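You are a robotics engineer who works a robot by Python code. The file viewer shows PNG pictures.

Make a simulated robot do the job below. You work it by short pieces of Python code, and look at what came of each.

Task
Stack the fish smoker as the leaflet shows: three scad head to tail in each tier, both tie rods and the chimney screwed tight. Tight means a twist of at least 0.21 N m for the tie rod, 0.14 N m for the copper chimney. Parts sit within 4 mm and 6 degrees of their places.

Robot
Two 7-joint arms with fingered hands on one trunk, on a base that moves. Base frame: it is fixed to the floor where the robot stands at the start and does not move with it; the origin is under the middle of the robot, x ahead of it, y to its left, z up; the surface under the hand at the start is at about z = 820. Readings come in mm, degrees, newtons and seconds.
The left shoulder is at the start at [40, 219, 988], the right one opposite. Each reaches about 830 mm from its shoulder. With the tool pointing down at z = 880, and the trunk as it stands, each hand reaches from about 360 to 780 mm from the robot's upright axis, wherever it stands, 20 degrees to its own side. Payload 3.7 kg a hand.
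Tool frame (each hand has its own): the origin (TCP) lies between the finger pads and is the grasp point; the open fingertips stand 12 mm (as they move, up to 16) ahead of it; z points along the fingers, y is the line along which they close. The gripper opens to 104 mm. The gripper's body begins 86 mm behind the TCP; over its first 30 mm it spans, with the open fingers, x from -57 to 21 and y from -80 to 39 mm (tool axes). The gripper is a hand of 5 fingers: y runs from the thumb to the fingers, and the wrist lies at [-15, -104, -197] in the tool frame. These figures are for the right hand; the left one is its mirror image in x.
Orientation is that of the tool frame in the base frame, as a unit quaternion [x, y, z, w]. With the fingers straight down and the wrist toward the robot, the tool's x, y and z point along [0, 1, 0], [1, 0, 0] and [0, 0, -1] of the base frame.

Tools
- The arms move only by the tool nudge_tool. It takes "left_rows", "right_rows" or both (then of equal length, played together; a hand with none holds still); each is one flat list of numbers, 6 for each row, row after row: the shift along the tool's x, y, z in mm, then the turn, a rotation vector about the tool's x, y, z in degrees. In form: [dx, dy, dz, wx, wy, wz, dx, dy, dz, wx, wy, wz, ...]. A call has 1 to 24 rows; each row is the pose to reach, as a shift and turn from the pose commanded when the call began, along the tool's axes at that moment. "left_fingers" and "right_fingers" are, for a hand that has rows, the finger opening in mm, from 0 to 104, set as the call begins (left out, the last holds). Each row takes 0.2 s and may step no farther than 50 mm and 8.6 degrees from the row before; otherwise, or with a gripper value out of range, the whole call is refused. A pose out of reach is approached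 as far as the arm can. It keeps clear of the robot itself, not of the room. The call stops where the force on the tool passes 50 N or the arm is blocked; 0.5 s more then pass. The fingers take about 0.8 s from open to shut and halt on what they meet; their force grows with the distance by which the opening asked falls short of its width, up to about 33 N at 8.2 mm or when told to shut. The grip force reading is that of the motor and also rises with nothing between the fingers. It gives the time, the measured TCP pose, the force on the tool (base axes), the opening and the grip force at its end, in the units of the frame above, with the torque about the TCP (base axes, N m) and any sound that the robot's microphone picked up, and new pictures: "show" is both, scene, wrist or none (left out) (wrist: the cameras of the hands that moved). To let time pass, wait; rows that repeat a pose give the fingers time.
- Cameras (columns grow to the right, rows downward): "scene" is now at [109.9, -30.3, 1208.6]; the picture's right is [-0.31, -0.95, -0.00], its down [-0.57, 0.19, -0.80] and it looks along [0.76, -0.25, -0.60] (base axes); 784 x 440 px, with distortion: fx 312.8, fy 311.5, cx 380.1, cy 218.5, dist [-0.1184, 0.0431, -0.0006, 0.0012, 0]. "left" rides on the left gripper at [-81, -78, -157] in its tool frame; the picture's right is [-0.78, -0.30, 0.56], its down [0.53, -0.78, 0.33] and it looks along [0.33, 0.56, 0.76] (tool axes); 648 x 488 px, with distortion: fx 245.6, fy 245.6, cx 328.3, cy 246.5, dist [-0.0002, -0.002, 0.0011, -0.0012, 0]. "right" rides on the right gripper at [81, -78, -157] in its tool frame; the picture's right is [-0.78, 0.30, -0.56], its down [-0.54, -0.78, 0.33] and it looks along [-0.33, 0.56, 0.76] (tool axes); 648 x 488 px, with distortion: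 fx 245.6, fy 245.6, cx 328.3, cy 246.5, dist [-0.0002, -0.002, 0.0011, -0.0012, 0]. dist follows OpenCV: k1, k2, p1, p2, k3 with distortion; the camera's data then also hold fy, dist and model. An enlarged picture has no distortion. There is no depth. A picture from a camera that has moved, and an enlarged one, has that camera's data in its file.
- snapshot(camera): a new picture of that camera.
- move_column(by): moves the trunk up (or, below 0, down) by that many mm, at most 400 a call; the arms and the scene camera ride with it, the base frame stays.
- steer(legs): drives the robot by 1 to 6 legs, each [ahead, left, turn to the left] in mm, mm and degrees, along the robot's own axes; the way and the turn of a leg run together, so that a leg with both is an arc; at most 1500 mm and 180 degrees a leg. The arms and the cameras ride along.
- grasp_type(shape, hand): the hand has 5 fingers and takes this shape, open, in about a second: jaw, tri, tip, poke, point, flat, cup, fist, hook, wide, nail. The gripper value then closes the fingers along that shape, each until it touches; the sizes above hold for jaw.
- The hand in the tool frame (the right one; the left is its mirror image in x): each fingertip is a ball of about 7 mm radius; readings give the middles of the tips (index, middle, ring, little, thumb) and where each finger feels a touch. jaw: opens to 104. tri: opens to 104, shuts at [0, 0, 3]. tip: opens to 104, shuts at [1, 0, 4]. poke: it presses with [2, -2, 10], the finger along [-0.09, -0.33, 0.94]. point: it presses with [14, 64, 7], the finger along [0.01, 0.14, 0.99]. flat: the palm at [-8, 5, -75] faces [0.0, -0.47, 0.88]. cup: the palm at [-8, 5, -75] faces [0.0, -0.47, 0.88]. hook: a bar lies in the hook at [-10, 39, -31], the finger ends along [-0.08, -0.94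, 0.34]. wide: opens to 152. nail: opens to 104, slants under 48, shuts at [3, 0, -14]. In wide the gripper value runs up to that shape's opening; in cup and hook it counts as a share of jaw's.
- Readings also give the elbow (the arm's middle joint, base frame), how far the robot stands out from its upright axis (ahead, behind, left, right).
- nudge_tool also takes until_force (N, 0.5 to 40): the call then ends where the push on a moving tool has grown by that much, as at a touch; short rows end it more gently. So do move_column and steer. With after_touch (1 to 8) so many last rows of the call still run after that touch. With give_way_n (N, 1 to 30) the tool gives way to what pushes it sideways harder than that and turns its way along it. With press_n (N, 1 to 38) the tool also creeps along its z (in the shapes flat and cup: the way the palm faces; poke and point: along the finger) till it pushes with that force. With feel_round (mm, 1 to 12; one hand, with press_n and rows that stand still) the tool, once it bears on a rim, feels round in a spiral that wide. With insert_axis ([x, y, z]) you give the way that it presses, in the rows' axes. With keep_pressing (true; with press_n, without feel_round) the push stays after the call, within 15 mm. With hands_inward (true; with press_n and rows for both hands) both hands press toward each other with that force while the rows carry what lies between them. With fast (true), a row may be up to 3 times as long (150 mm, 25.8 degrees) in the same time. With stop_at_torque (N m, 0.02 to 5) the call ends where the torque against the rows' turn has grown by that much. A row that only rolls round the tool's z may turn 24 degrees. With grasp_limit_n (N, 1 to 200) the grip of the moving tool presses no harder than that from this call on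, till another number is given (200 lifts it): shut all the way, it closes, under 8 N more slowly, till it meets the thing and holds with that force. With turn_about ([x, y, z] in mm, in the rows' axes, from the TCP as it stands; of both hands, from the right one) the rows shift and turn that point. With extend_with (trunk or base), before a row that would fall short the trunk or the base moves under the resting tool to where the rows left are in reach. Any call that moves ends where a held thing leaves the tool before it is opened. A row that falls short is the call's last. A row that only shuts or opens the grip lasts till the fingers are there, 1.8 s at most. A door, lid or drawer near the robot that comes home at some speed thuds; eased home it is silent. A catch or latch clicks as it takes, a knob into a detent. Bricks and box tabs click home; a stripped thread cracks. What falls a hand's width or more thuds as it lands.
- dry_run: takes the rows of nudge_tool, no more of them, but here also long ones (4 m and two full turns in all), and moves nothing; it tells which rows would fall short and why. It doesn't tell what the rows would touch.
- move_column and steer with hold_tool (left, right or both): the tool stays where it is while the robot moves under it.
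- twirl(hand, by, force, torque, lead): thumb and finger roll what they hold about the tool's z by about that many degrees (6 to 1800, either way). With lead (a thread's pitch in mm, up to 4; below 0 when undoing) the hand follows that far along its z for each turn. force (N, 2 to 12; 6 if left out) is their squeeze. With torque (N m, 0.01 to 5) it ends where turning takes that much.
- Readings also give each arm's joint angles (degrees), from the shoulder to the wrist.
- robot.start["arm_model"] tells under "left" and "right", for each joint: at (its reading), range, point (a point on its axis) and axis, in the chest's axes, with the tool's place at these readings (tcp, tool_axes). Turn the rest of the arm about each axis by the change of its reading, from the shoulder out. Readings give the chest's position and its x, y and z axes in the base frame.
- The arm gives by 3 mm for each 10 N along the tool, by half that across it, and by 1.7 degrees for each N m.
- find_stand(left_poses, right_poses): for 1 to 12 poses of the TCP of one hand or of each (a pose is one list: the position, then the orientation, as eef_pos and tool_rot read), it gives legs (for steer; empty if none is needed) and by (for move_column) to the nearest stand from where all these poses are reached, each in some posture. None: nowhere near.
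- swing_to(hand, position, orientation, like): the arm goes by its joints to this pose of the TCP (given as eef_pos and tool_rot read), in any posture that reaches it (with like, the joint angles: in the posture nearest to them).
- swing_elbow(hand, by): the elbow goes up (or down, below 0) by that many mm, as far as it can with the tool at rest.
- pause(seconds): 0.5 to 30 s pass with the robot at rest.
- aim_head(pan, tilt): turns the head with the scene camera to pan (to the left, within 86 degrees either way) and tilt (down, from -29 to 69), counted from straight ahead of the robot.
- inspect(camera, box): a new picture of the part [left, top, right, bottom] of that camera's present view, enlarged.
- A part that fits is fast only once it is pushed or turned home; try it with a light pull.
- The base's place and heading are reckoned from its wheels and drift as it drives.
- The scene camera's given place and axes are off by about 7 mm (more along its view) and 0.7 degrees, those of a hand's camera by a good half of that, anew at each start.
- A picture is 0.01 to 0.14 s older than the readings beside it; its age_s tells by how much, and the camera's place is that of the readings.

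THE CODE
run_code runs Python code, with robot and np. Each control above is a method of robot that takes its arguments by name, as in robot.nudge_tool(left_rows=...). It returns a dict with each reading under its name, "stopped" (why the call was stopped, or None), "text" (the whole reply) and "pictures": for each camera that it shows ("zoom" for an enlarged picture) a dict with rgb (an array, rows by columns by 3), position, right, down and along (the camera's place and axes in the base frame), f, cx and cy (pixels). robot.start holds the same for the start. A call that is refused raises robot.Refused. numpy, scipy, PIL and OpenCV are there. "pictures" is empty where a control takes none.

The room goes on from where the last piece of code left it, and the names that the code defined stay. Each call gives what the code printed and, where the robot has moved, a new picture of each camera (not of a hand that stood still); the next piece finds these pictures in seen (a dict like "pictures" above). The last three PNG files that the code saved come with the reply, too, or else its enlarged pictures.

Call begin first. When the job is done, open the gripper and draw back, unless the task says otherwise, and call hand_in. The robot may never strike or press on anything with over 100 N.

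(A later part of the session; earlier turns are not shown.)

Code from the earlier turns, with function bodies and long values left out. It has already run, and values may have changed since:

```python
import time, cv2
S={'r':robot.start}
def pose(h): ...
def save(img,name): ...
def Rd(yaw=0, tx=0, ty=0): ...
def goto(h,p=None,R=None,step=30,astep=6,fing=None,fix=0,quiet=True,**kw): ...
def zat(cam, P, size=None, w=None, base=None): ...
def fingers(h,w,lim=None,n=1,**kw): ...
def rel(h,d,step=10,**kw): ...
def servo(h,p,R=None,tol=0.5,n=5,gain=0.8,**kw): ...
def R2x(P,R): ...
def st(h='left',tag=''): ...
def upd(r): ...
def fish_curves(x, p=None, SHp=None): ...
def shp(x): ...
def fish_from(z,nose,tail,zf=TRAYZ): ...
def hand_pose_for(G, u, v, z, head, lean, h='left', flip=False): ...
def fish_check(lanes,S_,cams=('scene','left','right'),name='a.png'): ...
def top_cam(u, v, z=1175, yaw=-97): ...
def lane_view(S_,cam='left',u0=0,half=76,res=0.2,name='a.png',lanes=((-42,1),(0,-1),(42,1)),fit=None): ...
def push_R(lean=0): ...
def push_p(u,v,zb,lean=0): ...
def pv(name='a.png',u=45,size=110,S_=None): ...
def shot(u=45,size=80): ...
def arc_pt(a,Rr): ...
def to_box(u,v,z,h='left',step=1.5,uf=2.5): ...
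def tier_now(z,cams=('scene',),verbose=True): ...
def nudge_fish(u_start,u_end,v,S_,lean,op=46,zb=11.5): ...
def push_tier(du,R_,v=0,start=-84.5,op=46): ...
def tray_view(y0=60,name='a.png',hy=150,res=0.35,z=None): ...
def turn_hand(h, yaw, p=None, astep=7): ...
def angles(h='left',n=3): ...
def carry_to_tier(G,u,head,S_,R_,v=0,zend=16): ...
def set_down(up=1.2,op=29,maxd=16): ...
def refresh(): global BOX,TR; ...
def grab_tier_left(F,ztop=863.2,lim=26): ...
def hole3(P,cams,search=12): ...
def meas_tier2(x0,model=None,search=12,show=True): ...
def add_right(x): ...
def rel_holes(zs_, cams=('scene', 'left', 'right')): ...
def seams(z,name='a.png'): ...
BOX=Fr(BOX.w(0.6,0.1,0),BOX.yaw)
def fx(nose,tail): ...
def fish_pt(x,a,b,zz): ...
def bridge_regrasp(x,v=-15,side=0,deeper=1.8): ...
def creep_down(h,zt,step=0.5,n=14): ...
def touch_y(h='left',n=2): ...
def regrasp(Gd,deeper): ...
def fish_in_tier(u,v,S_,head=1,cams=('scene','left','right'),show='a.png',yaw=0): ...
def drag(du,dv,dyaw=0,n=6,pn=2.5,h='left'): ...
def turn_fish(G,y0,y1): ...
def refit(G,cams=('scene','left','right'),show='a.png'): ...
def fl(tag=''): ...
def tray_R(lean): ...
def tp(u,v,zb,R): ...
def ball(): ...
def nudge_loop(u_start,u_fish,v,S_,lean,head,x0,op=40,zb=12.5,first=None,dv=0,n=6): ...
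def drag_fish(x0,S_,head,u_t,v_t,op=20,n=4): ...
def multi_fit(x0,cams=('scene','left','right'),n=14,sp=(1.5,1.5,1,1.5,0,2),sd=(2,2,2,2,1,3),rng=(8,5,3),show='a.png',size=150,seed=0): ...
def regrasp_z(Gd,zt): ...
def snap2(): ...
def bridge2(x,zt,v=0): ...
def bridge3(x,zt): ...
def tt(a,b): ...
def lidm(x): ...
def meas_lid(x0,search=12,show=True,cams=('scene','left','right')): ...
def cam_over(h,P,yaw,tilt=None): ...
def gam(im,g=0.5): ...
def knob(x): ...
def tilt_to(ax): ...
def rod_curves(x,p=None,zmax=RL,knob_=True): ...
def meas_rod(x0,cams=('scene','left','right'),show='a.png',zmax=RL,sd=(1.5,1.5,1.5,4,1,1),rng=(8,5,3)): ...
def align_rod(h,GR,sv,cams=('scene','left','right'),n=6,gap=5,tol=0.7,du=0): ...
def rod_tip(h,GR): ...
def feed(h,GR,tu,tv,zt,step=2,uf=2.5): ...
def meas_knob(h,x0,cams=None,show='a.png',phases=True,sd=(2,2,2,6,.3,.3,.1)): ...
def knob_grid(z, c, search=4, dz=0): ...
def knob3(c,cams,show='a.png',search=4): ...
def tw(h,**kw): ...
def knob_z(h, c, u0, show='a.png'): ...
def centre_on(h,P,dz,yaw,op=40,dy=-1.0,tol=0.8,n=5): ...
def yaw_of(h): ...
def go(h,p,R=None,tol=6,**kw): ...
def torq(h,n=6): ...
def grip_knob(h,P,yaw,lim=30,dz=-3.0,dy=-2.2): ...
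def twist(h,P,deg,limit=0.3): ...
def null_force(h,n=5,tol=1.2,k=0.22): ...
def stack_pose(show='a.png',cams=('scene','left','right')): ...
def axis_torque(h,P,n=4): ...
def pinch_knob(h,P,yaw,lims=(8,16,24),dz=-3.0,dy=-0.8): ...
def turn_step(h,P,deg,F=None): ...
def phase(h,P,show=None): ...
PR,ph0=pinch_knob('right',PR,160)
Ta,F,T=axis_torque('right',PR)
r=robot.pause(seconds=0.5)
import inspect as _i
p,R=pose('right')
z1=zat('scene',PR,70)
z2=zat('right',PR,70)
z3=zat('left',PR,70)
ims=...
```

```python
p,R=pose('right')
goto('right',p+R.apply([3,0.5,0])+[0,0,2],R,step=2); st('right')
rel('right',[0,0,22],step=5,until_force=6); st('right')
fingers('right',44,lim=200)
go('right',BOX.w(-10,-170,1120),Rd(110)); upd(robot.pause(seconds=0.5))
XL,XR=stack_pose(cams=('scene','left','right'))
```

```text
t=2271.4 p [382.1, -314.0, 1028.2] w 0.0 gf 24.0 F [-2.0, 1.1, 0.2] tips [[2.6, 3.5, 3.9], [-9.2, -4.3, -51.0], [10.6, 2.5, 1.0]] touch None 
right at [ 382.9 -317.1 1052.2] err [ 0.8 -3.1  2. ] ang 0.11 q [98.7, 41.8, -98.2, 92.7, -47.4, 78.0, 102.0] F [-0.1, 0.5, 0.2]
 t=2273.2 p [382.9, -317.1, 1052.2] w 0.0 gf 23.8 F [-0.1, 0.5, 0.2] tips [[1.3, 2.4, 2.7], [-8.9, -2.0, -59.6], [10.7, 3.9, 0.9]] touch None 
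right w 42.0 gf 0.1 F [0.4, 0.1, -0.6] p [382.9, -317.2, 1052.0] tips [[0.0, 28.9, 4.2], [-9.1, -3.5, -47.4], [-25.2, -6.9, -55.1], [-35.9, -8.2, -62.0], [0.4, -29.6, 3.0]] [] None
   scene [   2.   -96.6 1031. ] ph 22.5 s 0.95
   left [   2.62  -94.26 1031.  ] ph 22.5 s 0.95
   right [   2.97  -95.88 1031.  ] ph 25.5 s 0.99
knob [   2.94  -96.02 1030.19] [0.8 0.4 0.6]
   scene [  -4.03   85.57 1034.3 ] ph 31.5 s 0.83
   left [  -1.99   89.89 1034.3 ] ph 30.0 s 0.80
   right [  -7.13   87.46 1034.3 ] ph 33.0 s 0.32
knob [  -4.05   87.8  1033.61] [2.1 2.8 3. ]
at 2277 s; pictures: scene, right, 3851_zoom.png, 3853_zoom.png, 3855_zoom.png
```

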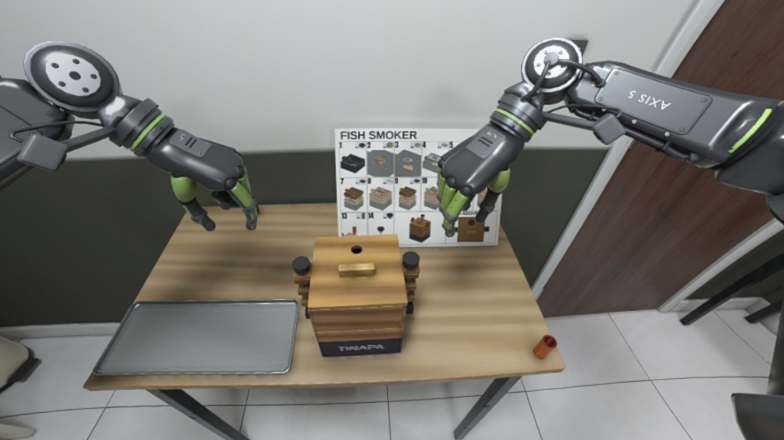

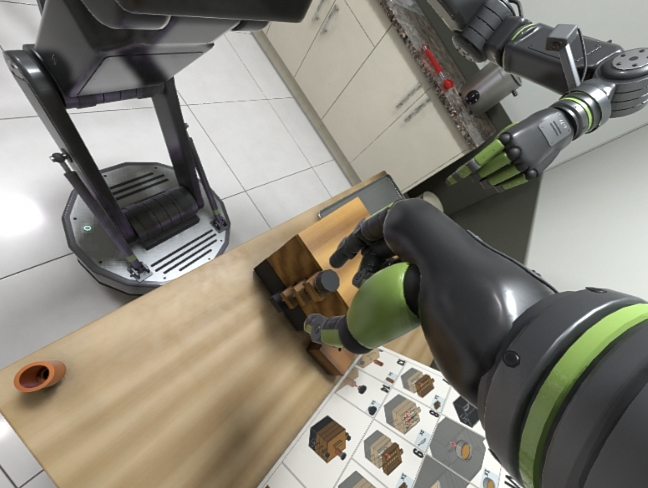

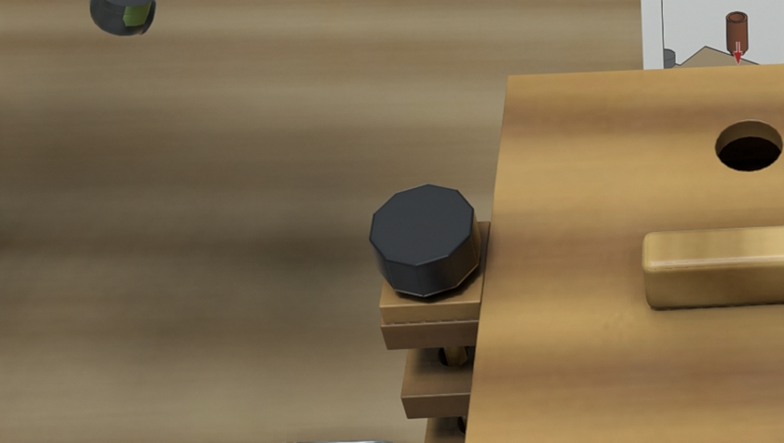

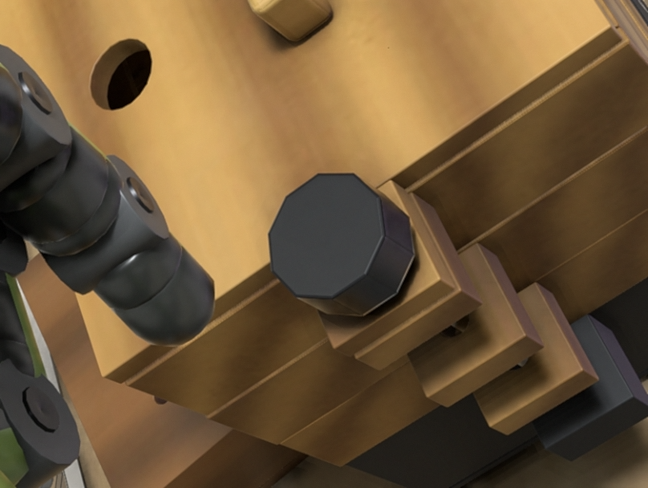

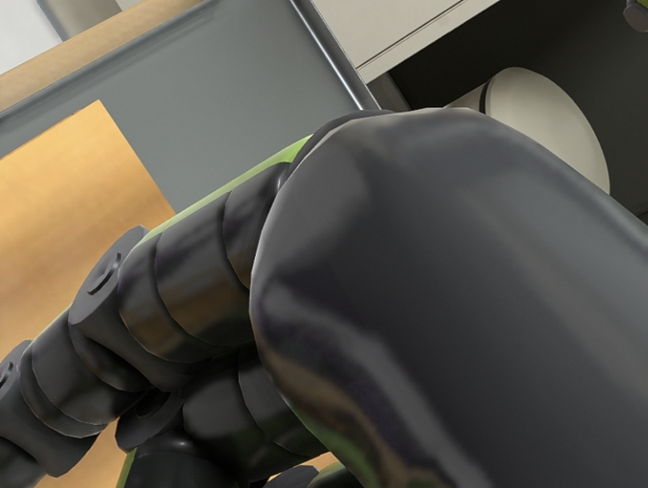

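```python
KLZ=1030.3
XL,ph2,o2=knob3(BOX.w(-2,89,KLZ),('scene','left'),show='a.png',search=6)
XR,ph,o=knob3(BOX.w(3,-96,KLZ),('scene','left','right'),show='b.png',search=4)
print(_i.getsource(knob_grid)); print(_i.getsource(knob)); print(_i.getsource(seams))
```

```text
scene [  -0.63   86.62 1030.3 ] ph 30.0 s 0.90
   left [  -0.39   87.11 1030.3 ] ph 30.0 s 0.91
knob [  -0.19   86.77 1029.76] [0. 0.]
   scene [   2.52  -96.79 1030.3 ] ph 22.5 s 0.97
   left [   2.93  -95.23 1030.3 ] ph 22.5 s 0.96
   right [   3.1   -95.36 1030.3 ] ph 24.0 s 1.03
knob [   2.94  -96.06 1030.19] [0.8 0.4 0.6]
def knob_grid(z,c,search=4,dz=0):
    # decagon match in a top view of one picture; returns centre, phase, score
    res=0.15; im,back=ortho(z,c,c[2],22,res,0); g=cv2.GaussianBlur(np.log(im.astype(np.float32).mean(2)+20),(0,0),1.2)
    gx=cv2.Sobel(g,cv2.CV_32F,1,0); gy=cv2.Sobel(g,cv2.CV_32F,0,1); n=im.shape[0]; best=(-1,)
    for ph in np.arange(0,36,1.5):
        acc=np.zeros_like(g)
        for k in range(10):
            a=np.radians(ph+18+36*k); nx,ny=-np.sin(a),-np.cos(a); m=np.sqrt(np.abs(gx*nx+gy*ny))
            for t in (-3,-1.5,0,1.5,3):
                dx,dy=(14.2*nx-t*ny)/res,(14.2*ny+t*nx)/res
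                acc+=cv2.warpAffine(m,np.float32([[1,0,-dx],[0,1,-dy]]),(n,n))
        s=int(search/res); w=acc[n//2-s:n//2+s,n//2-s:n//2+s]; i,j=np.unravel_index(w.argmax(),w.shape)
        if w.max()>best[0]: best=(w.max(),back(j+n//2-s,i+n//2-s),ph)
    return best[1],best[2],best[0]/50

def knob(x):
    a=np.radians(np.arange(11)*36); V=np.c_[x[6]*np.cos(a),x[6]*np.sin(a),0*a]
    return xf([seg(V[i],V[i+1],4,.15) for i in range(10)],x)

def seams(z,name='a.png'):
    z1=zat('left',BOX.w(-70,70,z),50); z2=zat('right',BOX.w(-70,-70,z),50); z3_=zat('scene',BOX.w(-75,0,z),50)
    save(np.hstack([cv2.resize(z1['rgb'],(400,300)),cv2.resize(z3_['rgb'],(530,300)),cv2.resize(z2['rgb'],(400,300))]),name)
at 2277 s; pictures: a.png, b.png
```

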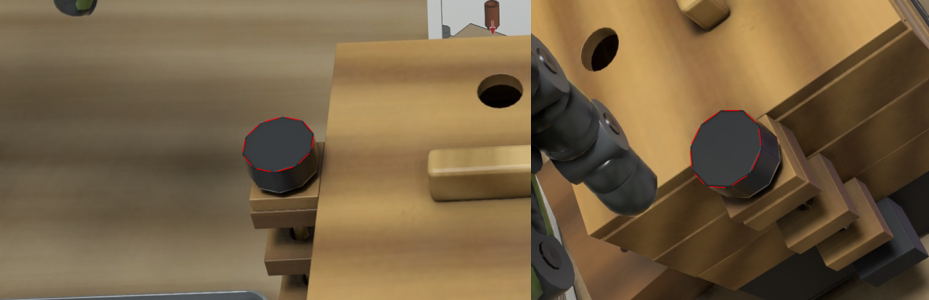

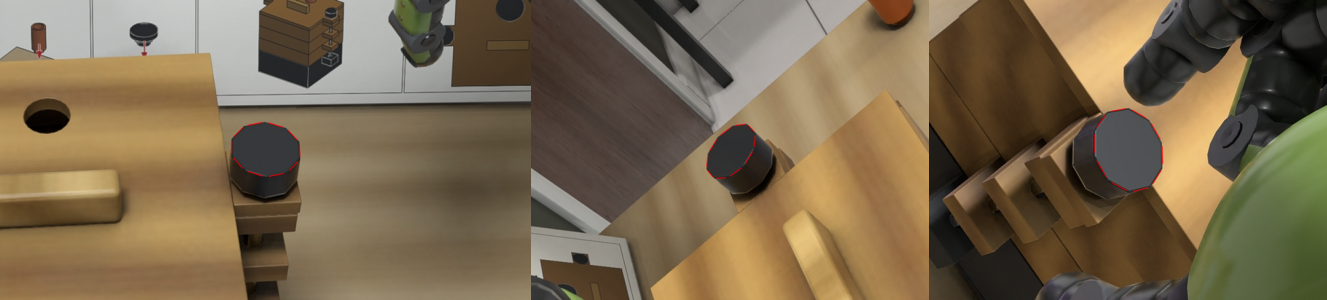

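```python
PR=BOX.w(2.9,-95.8,1030.2); PL=BOX.w(-0.4,86.9,1030.2)
fingers('left',0,lim=15)
go('left',BOX.w(-42,40,1070),Rd(-97))
go('left',BOX.w(-42,40,1032),Rd(-97),step=8,until_force=4)
r=rel('left',[0,0,-14],step=2,until_force=2); st('left')
r=upd(robot.nudge_tool(left_rows=[0.]*6*8,press_n=14,keep_pressing=True)); st('left'); print(r['text'][-400:])
```

```text
left w 0.1 gf 14.8 F [0.0, 0.1, 0.2] p [417.1, -49.6, 1131.3] tips [[-2.2, 1.9, 4.1], [8.5, -3.7, -53.1], [24.7, -7.2, -61.0], [36.7, -7.6, -67.5], [0.8, -5.8, 2.5]] [] None
STOP stopped in row 9 (left hand): the force on the tool changed by as much as was asked; the commanded pose now lies on the row's line, as far along as the tool got
 t=2287.2 p [370.5, -177.4, 1020.1] w 0.1 gf 14.7 F [-0.2, -0.3, -0.6] tips [[-2.2, 1.9, 4.1], [8.5, -2.5, -59.2], [0.8, -5.8, 2.5]] touch None stopped in row 9 (left hand): the force on the tool changed by as much as was asked; the commanded pose now lies on the row's line, as far along as the tool got
 t=2288.9 p [370.6, -177.7, 1019.8] w 0.1 gf 14.9 F [-0.48, 2.0, 12.56] tips [[-2.2, 1.9, 4.1], [8.5, -2.5, -59.2], [0.8, -5.8, 2.5]] touch None 
5.8, 81.6, 110.6]
right_elbow: [194.7, -659.0, 1285.2]
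left joints allow a turn about the tool's z of: [150.0, -180.0]
trunk travel left (down, up): [-473.0, -1.0]
robot x, y, heading: [-36.7, -192.7, 0.5]
stands out: [522.0, 287.0, 445.0, 537.0]
chest position: [-37.4, -194.6, 1235.4]
chest axes: [[1.0, 0.0044, -0.0014], [-0.0044, 1.0, 0.0002], [0.0014, -0.0002, 1.0]]
head pan, tilt: [-9.9, 42.1]
at 2289 s; pictures: scene, left
```

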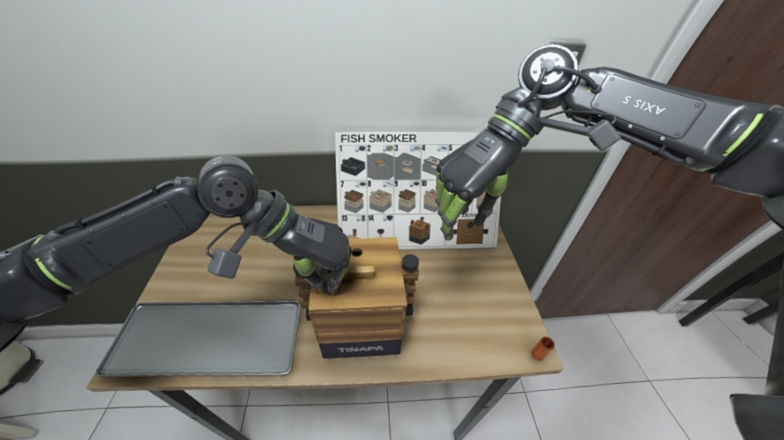

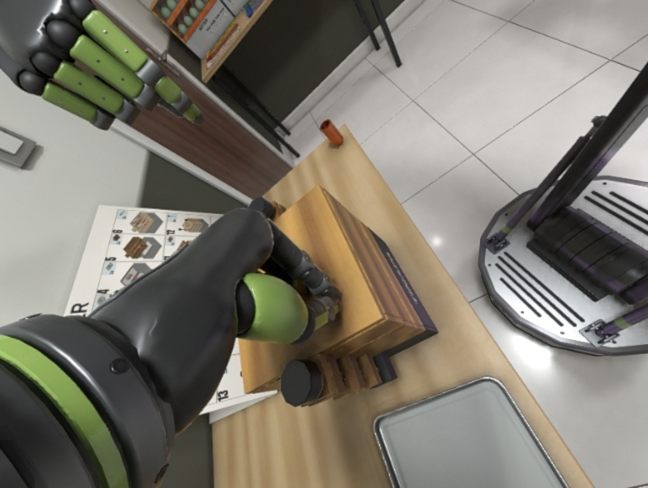

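```python
go('right',PR+[0,0,45],Rd(110))
PX,ph=pinch_knob('right',PR,110,lims=(8,))
p,R=pose('right'); print('knob in tool',R.inv().apply(PX-p),R.inv().apply(PR-p),'yaw',yaw_of('right')); st('left')
z1=zat('scene',PR,60); z2=zat('right',PR,60)
ims=[cv2.resize(z['rgb'],None,fx=440/z['rgb'].shape[0],fy=440/z['rgb'].shape[0],interpolation=cv2.INTER_AREA) for z in (z1,z2)]
save(np.hstack(ims),'a.png')
```

```text
right at [ 400.7 -314.4 1076.7] err [2.23 1.75 1.5 ] ang 0.19 q [100.3, 43.9, -97.4, 93.2, -49.1, 72.4, 113.3] F [0.0, -0.4, 0.5]
right w 42.1 gf 0.0 F [0.1, -0.5, -0.3] p [401.1, -314.3, 1076.2] tips [[0.0, 28.9, 4.2], [-9.1, -3.5, -47.4], [-25.2, -6.9, -55.1], [-35.9, -8.9, -61.2], [0.4, -29.6, 3.0]] [] None
 own [   2.27  -95.4  1030.2 ] 22.5 0.87
right servo n=4 err [-1.19 -0.27  1.1 ] ang 0.12
  F [ 0.2 -1.3  0.6] T [ 0.01  0.01 -0.01] [ 396.2 -315.7 1028.2]
closed t=2301.1 p [396.2, -315.7, 1028.2] w 24.2 gf 8.2 F [0.24, -1.53, 0.12] tips [[2.0, 16.7, 4.2], [-8.3, -2.6, -59.1], [0.2, -23.0, 3.1]] touch [[-0.1, 11.9, 5.1], None, [-1.1, -17.4, 2.6]] 
knob in tool [-1.58 -0.62 -2.  ] [-1.93 -1.28 -2.  ] yaw 112.37265859505432
 t=2301.1 p [370.7, -177.8, 1019.8] w 0.1 gf 14.9 F [-1.1, 2.31, 13.47] tips [[-2.2, 1.9, 4.1], [8.5, -2.5, -59.2], [0.8, -5.8, 2.5]] touch None
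at 2301 s; pictures: scene, right, a.png
```

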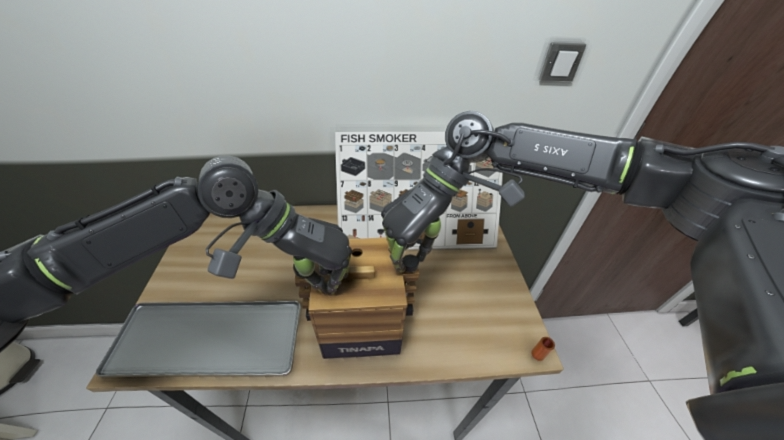

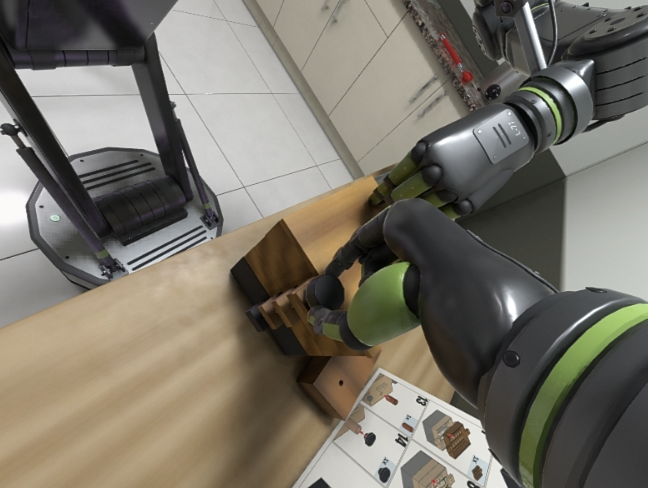

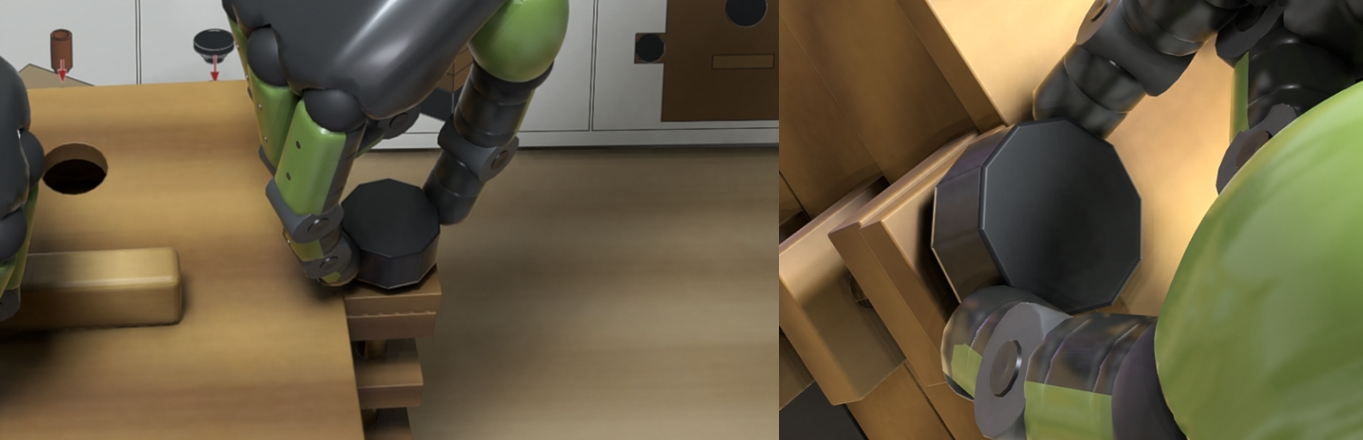

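```python
def contact(h):
    r=S['r']; t=r.get(h+'_touch'); tp=r[h+'_fingertips']
    out=[]
    for i in (0,4):
        if t and t[i]: 
            d=np.array(t[i])-np.array(tp[i]); out.append(np.degrees(np.arctan2(d[0],abs(d[1]))))
        else: out.append(None)
    print('  tips',tp[0],tp[4],'normal angles to +x',[None if o is None else round(o,1) for o in out],'w',r[h+'_gripper_width'],'gf',r[h+'_finger_force']); return out
fingers('right',40)
p,R=pose('right'); c=PX-R.apply([1.2,-2.0,0]); c[2]=1027.0
servo('right',c,R,tol=0.5,n=7,until_force=3)
p,R=pose('right'); print('knob in tool',R.inv().apply(PX-p))
upd(robot.nudge_tool(right_rows=[0.]*6*4,right_fingers=0,grasp_limit_n=8)); st('right'); contact('right')
z1=zat('scene',PR,60); z2=zat('right',PR,60)
ims=[cv2.resize(z['rgb'],None,fx=440/z['rgb'].shape[0],fy=440/z['rgb'].shape[0],interpolation=cv2.INTER_AREA) for z in (z1,z2)]
save(np.hstack(ims),'a.png')
```

```text
right w 39.0 gf 0.1 F [-0.2, 0.1, 0.3] p [396.2, -315.3, 1028.4] tips [[0.3, 26.7, 4.4], [-8.2, -3.7, -47.7], [-25.1, -5.4, -57.6], [-35.4, -8.9, -63.6], [-0.3, -28.2, 2.4]] [] None
right servo n=6 err [ 0.06  0.07 -0.9 ] ang 0.00
knob in tool [ 1.28 -2.04 -4.1 ]
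 t=2309.0 p [398.4, -313.2, 1026.1] w 22.3 gf 7.9 F [0.57, 0.1, 0.17] tips [[0.1, 14.9, 3.5], [-8.1, -3.7, -58.3], [0.1, -25.5, 3.0]] touch [[1.3, 9.6, 3.7], None, [0.9, -20.3, 2.3]] 
  tips [0.1, 14.9, 3.5] [0.1, -25.5, 3.0] normal angles to +x [np.float64(12.8), np.float64(8.7)] w 22.3 gf 7.9
at 2309 s; pictures: scene, a.png
```

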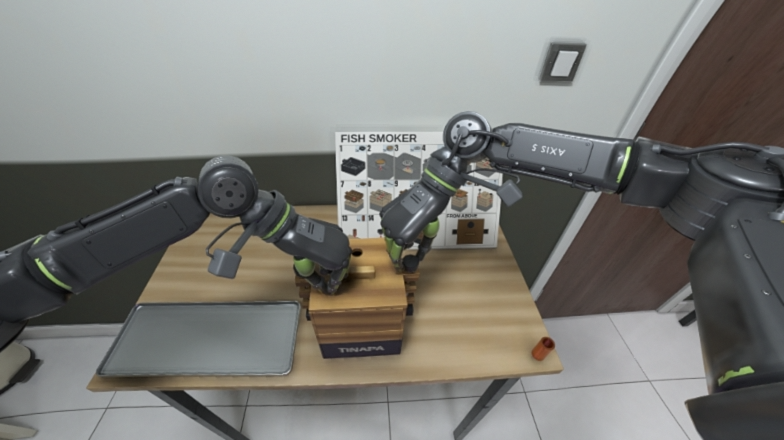

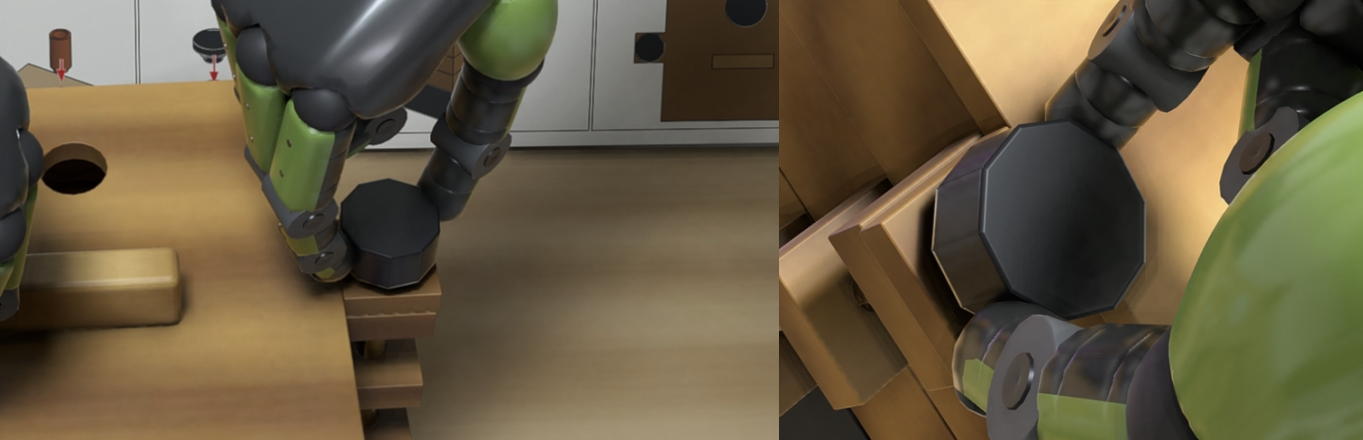

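```python
def contact(h,n=5):
    A=[];TP=[]
    for k in range(n):
        r=upd(robot.nudge_tool(**{h+'_rows':[0.]*6})); t=r.get(h+'_touch'); tp=r[h+'_fingertips']; TP.append([tp[0],tp[4]])
        A.append([np.array(t[i])-np.array(tp[i]) if t and t[i] else [np.nan]*3 for i in (0,4)])
    A=np.nanmean(A,0); TP=np.mean(TP,0)
    print('  tips',np.round(TP,1).tolist(),'normal angles to +x',np.round(np.degrees(np.arctan2(A[:,0],abs(A[:,1]))),1),'dz',np.round(A[:,2],1),'w',r[h+'_gripper_width'],'gf',r[h+'_finger_force'],'F',r[h+'_wrist_force']); return TP
contact('right')
for lim in (16,26):
    upd(robot.nudge_tool(right_rows=[0.]*6*4,right_fingers=0,grasp_limit_n=lim)); null_force('right',n=3,tol=1.5); TP=contact('right')
p,R=pose('right'); print('knob in tool',R.inv().apply(PX-p)); st('left')
```

```text
tips [[0.1, 14.9, 3.5], [0.1, -25.5, 3.0]] normal angles to +x [13.1  7.9] dz [ 0.5 -0.2] w 22.2 gf 7.8 F [0.5, -0.3, 0.2]
  F [1.4 0.4 0.4] T [ 0.04 -0.02 -0.02] [ 398.6 -313.4 1026.2]
  F [ 1.7 -0.4 -0.2] T [0.03 0.   0.  ] [ 398.6 -313.3 1026.5]
  F [ 2.7 -0.1 -1.1] T [0.01 0.01 0.  ] [ 398.4 -313.3 1026.6]
  tips [[0.1, 14.6, 4.4], [-0.4, -23.7, 3.1]] normal angles to +x [ 5.9 17.4] dz [ 0.7 -0.3] w 18.9 gf 16.4 F [2.1, -0.9, -2.0]
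  F [ 1.9 -0.6 -1.1] T [0.04 0.02 0.01] [ 398.5 -313.3 1026. ]
  F [ 2.4 -0.2 -1.4] T [ 0.02 -0.01  0.01] [ 398.5 -313.3 1026. ]
  F [-0.5  0.4 -0.9] T [0.03 0.03 0.03] [ 399.  -313.3 1026. ]
  tips [[1.4, 13.9, 4.0], [-0.4, -22.5, 3.1]] normal angles to +x [-8.7 17.7] dz [0.1 0.1] w 16.1 gf 25.7 F [-1.7, 0.9, -1.6]
knob in tool [ 1.93 -1.76 -4.2 ]
 t=2322.9 p [370.7, -177.8, 1019.8] w 0.1 gf 15.0 F [-1.32, 1.98, 13.06] tips [[-2.2, 1.9, 4.1], [8.5, -2.5, -59.2], [0.8, -5.8, 2.5]] touch None
at 2323 s; pictures: scene, right
```

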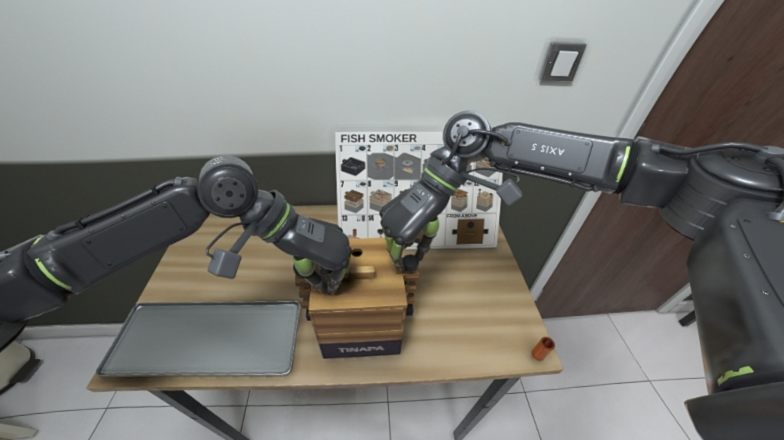

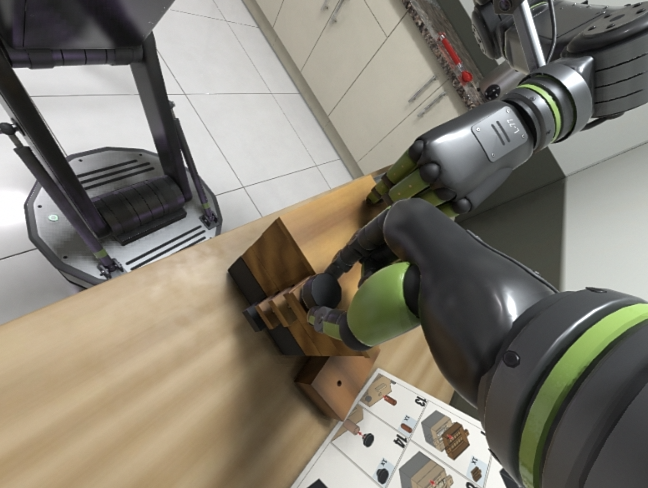

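```python
p,R=pose('right'); PA=p+R.apply([0.8,-3.2,0]); PA[2]=1030.2
ph0=phase('right',PX)
F=None
for k in range(4):
    Ta,F=turn_step('right',PA,4,F)
    if Ta>0.2 or np.linalg.norm(F)>5: break
contact('right',3); phase('right',PX,show='a.png')
```

```text
knob [   1.25  -95.5  1030.2 ] phase 24.0 0.79
yaw 109.0 T 0.083 (raw 0.083) F [ 0.  -0.6 -1.7] gf 26.2 tips [[1.4, 13.9], [-0.8, -22.5]] 
yaw 105.2 T 0.182 (raw 0.180) F [-1.1 -0.6 -1. ] gf 26.6 tips [[1.1, 14.3], [-1.0, -22.6]] 
yaw 101.0 T 0.250 (raw 0.258) F [ 2.6  0.1 -0.2] gf 25.9 tips [[1.2, 13.6], [-1.0, -22.6]] 
  tips [[1.2, 13.6, 4.8], [-1.0, -22.6, 3.0]] normal angles to +x [-2.1 21.5] dz [-0.1  0.1] w 14.7 gf 26.1 F [2.4, -0.3, -0.1]
   knob [   2.68  -97.29 1030.2 ] phase 21.0 0.76
at 2330 s; pictures: scene, right, a.png
```

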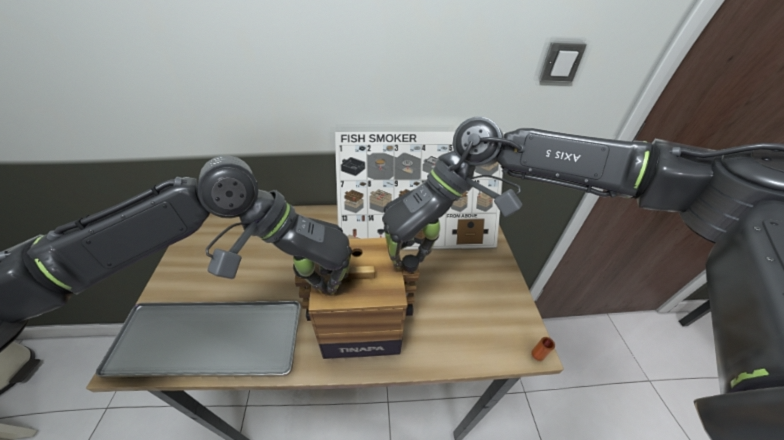

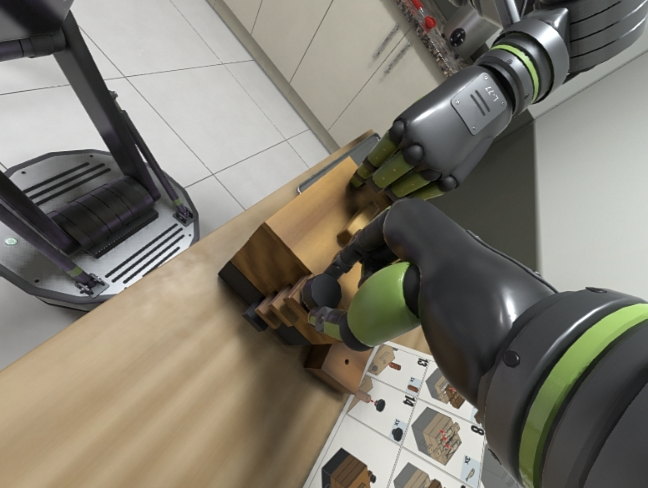

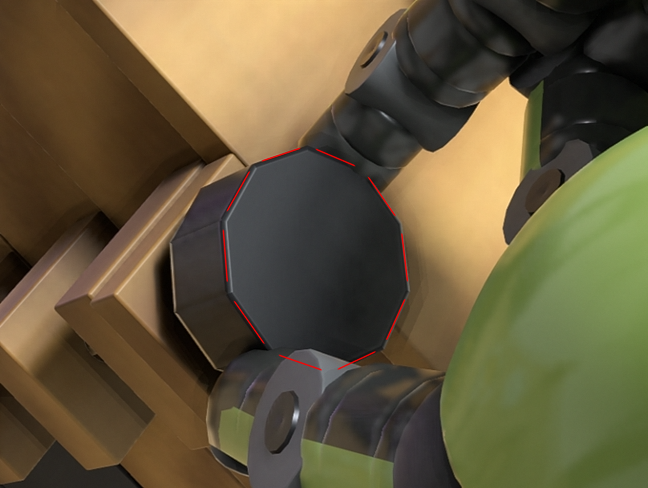

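```python
for k in range(4):
    Ta,F=turn_step('right',PA,3,F); ph=phase('right',PX)
    tp=S['r']['right_fingertips']
    if Ta>0.29 or np.linalg.norm(F)>5 or abs(tp[0][0]+tp[4][0])>4: break
contact('right',3); st('left')
```

```text
yaw 97.8 T 0.180 (raw 0.193) F [7.  1.9 0.2] gf 25.5 tips [[-0.1, 14.2], [3.5, -23.4]] 
   knob [   2.44  -96.56 1030.2 ] phase 22.5 0.81
  tips [[-0.1, 14.2, 5.6], [1.9, -22.3, 3.3]] normal angles to +x [20.  17.2] dz [-0.7 -0.5] w 14.3 gf 25.7 F [7.1, 2.6, 0.1]
 t=2334.4 p [370.9, -177.7, 1019.8] w 0.1 gf 15.4 F [-1.1, 0.38, 13.7] tips [[-2.2, 1.9, 4.1], [8.5, -2.5, -59.2], [0.8, -5.8, 2.5]] touch None
at 2334 s; pictures: scene, right, 3978_zoom.png
```

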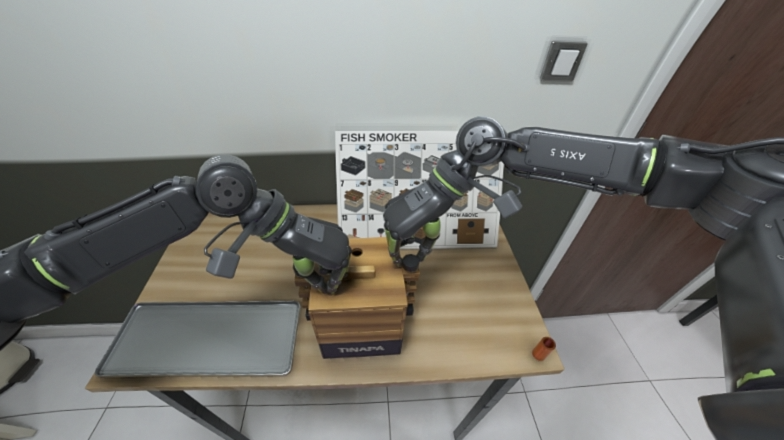

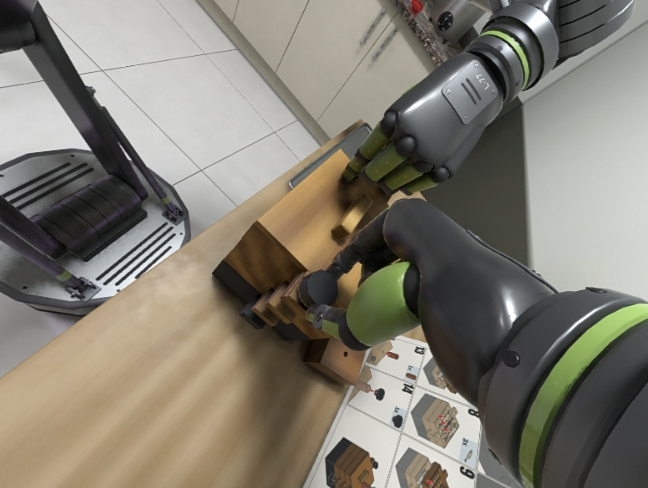

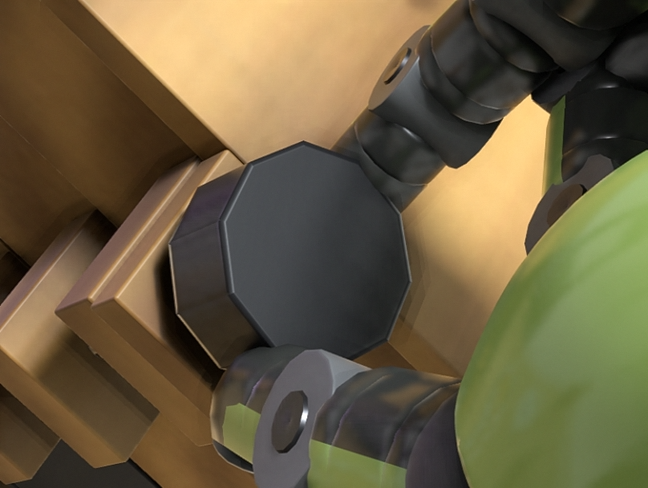

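```python
upd(robot.nudge_tool(right_rows=[0.]*6*2,right_fingers=0,grasp_limit_n=10)); st('right')
fingers('right',40,lim=200); st('right'); st('left')
ph=phase('right',PX,show='a.png')
```

```text
t=2335.3 p [404.4, -314.4, 1028.6] w 16.3 gf 11.1 F [5.88, 1.73, -0.11] tips [[-0.1, 14.2, 5.6], [-7.2, -1.5, -58.5], [1.3, -22.6, 2.2]] touch [[2.8, 11.2, 5.0], None, [2.3, -17.9, 2.7]] 
right w 41.4 gf 0.2 F [0.5, -0.2, 0.4] p [404.7, -314.2, 1028.7] tips [[0.5, 26.9, 4.2], [-9.8, -3.2, -48.5], [-25.4, -6.7, -57.0], [-37.3, -7.6, -62.9], [0.1, -28.2, 3.2]] [] None
 t=2337.4 p [404.7, -314.2, 1028.7] w 41.4 gf 0.2 F [0.78, 0.02, -0.15] tips [[0.5, 26.9, 4.2], [-9.8, -3.2, -48.5], [0.1, -28.2, 3.2]] touch None 
 t=2337.4 p [370.6, -177.8, 1019.8] w 0.1 gf 14.7 F [0.26, 2.27, 15.52] tips [[-2.2, 1.9, 4.1], [8.5, -2.5, -59.2], [0.8, -5.8, 2.5]] touch None 
   knob [   2.7   -97.44 1030.2 ] phase 21.0 0.89
at 2337 s; pictures: scene, right, a.png
```

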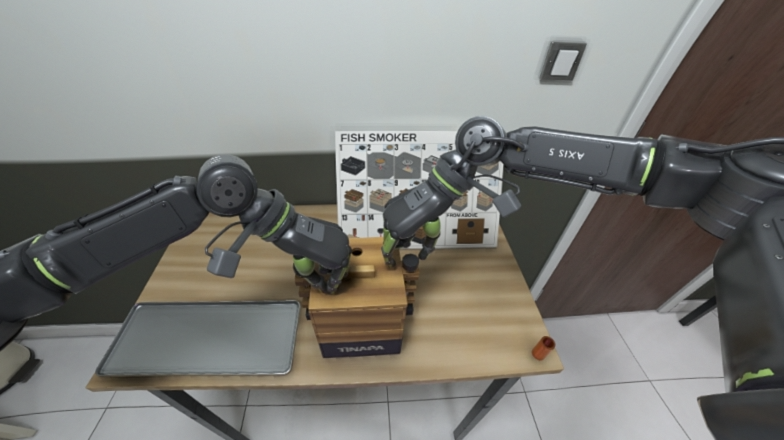

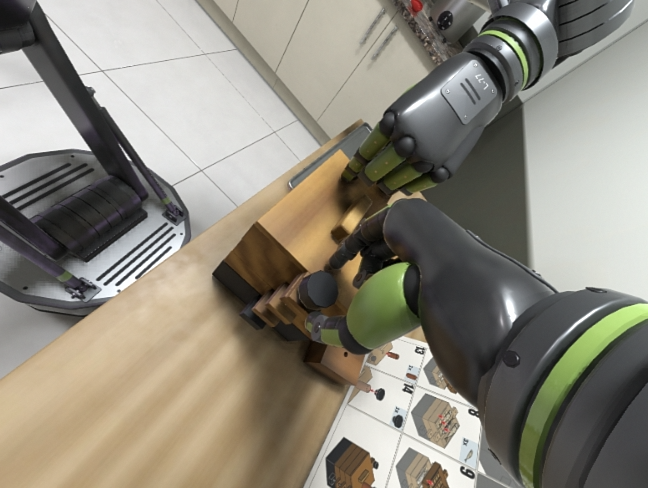

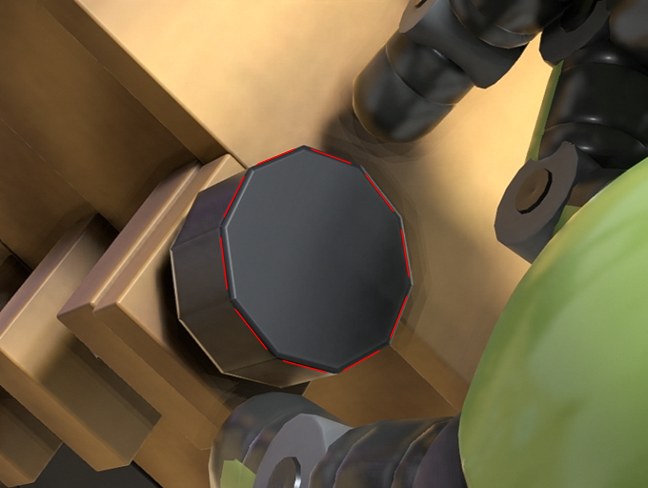

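```python
def repinch(h,P,yaw,off=(0.2,-2.5),z=1026.3,lims=(8,18,28,200)):
    R=Rd(yaw); c=np.array(P)-R.apply([off[0],off[1],0]); c[2]=z
    goto(h,c,R,step=3,astep=3,until_force=3); servo(h,c,R,tol=0.5,n=7,until_force=3)
    p,R=pose(h); print('knob in tool',R.inv().apply(P-p))
    for lim in lims:
        upd(robot.nudge_tool(**{h+'_rows':[0.]*6*4,h+'_fingers':0},grasp_limit_n=lim)); 
        if lim>8: null_force(h,n=3,tol=1.5)
        TP=contact(h,3)
    return TP
PX2=BOX.w(2.4,-96.2,1030.2)
TP=repinch('right',PX2,111)
```

```text
right at [ 394.  -313.8 1023.1] err [-3.22  0.28 -3.2 ] ang 0.46 q [96.0, 44.1, -100.6, 95.1, -51.6, 66.9, 110.6] F [-0.8, -1.1, -0.7]
right at [ 399.4 -313.4 1028.3] err [2.17 0.58 2.12] ang 0.22 q [96.3, 43.5, -100.3, 93.8, -51.3, 67.9, 110.3] F [-0.1, -0.4, 0.4]
right servo n=6 err [-0.22 -1.02 -1.2 ] ang 0.19
knob in tool [-0.36 -1.62 -5.1 ]
  tips [[-0.1, 14.5, 3.9], [0.2, -24.9, 2.9]] normal angles to +x [2.2 0.6] dz [0.4 0.1] w 22.9 gf 6.5 F [-0.5, 0.2, 0.3]
  F [-1.1  0.5 -0.2] T [-0.02 -0.01  0.01] [ 396.8 -315.  1025.1]
  tips [[0.1, 15.3, 4.1], [0.2, -24.9, 2.9]] normal angles to +x [-0.  -2.1] dz [-0.2 -0.4] w 22.7 gf 8.5 F [-1.4, -0.5, 1.1]
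  F [-0.6 -0.9  0.4] T [ 0.03  0.01 -0.01] [ 396.7 -314.9 1025. ]
  tips [[0.1, 15.3, 4.1], [-0.4, -25.4, 3.2]] normal angles to +x [-1.1  8.3] dz [-0.4 -0.2] w 22.7 gf 12.9 F [-0.9, -0.6, -0.5]
  F [-0.6 -1.   0.1] T [ 0.04  0.02 -0.02] [ 396.6 -314.9 1025. ]
  tips [[0.5, 13.9, 3.6], [-0.4, -25.4, 3.2]] normal angles to +x [-6.5  1.9] dz [ 0.2 -0.3] w 21.9 gf 14.8 F [-2.2, -0.9, -0.4]
at 2356 s; pictures: scene, right
```

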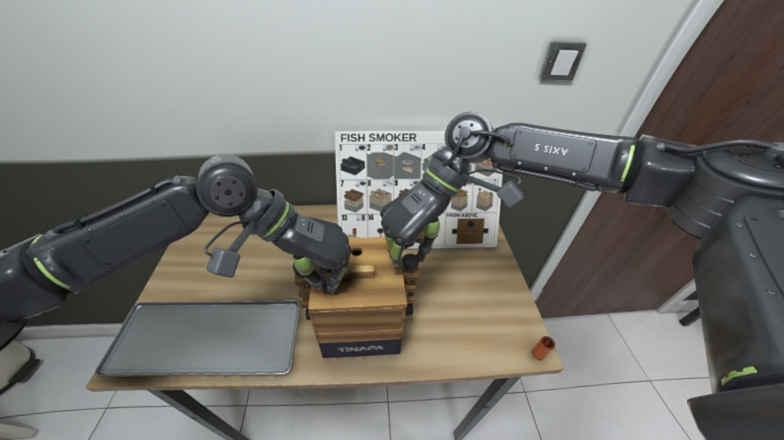

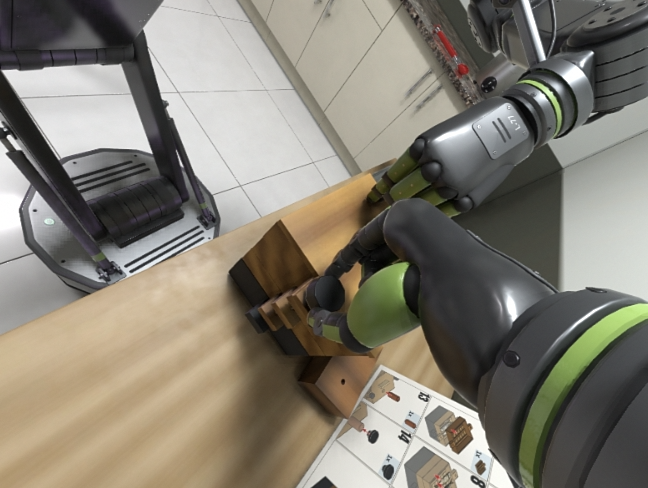

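```python
for k in range(3):
    r=upd(robot.nudge_tool(right_rows=[0.]*6*5,right_fingers=0,grasp_limit_n=32)); contact('right',2)
L=r['text'].split('\n'); print(L[:3],L[-3:])
```

```text
tips [[0.5, 13.9, 3.6], [-0.4, -25.4, 3.2]] normal angles to +x [-5.6 -7.1] dz [-0.1 -0.3] w 21.9 gf 14.6 F [-0.3, 0.1, -0.3]
  tips [[0.5, 13.9, 3.6], [-0.4, -25.4, 3.2]] normal angles to +x [-7.6 -5.7] dz [ 0.8 -0.5] w 21.9 gf 14.1 F [-1.1, -1.2, 0.0]
  tips [[0.5, 13.9, 3.6], [-0.4, -25.4, 3.2]] normal angles to +x [-6.7 -5.6] dz [0.2 0.1] w 21.9 gf 14.6 F [-1.0, -0.5, 0.4]
['time_s: 2360.7', 'left_eef_pos: [370.7, -177.8, 1019.8]', 'left_tool_rot: [0.998, -0.062, 0.001, -0.002]'] ['chest position: [-37.1, -193.5, 1232.1]', 'chest axes: [[1.0, 0.0043, -0.0015], [-0.0043, 1.0, 0.0004], [0.0015, -0.0004, 1.0]]', 'head pan, tilt: [-9.9, 42.1]']
at 2361 s; pictures: scene
```

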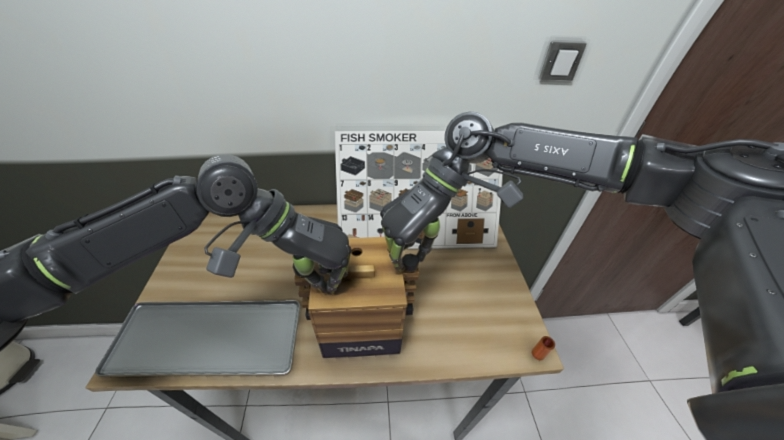

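```python
fingers('right',36)
upd(robot.nudge_tool(right_rows=[0.]*6*6,right_fingers=0,grasp_limit_n=31)); contact('right',3); contact('right',3); null_force('right',n=3,tol=1.5); TP=contact('right',2)
```

```text
right w 38.7 gf 0.1 F [1.1, -0.4, 0.1] p [396.7, -314.7, 1025.4] tips [[-0.1, 24.5, 3.9], [-7.9, -3.4, -48.3], [-25.8, -6.8, -56.8], [-37.3, -8.1, -64.1], [-0.2, -27.5, 3.4]] ['right_touch: [-, -, -, -, [0.3, -19.9, 3.0]]'] None
  tips [[0.2, 14.5, 4.6], [0.0, -24.4, 3.2]] normal angles to +x [-5.3 -5.9] dz [-0.6 -0.3] w 22.4 gf 14.0 F [-1.3, -0.7, -0.5]
  tips [[0.2, 14.5, 4.6], [0.0, -24.4, 3.2]] normal angles to +x [  1.6 -11.9] dz [-0.5 -0. ] w 22.4 gf 14.2 F [-1.5, 0.0, -0.2]
  F [-1.4 -0.9 -0.2] T [-0.02  0.02 -0.02] [ 396.5 -313.1 1026.3]
  F [-0.1  0.  -0.3] T [-0.01 -0.01  0.01] [ 396.2 -313.3 1026.3]
  tips [[0.2, 14.5, 4.6], [0.0, -24.4, 3.2]] normal angles to +x [-18.2 -11.4] dz [-0.8  0.3] w 22.0 gf 13.5 F [-1.0, 0.3, -1.2]
at 2370 s; pictures: scene
```

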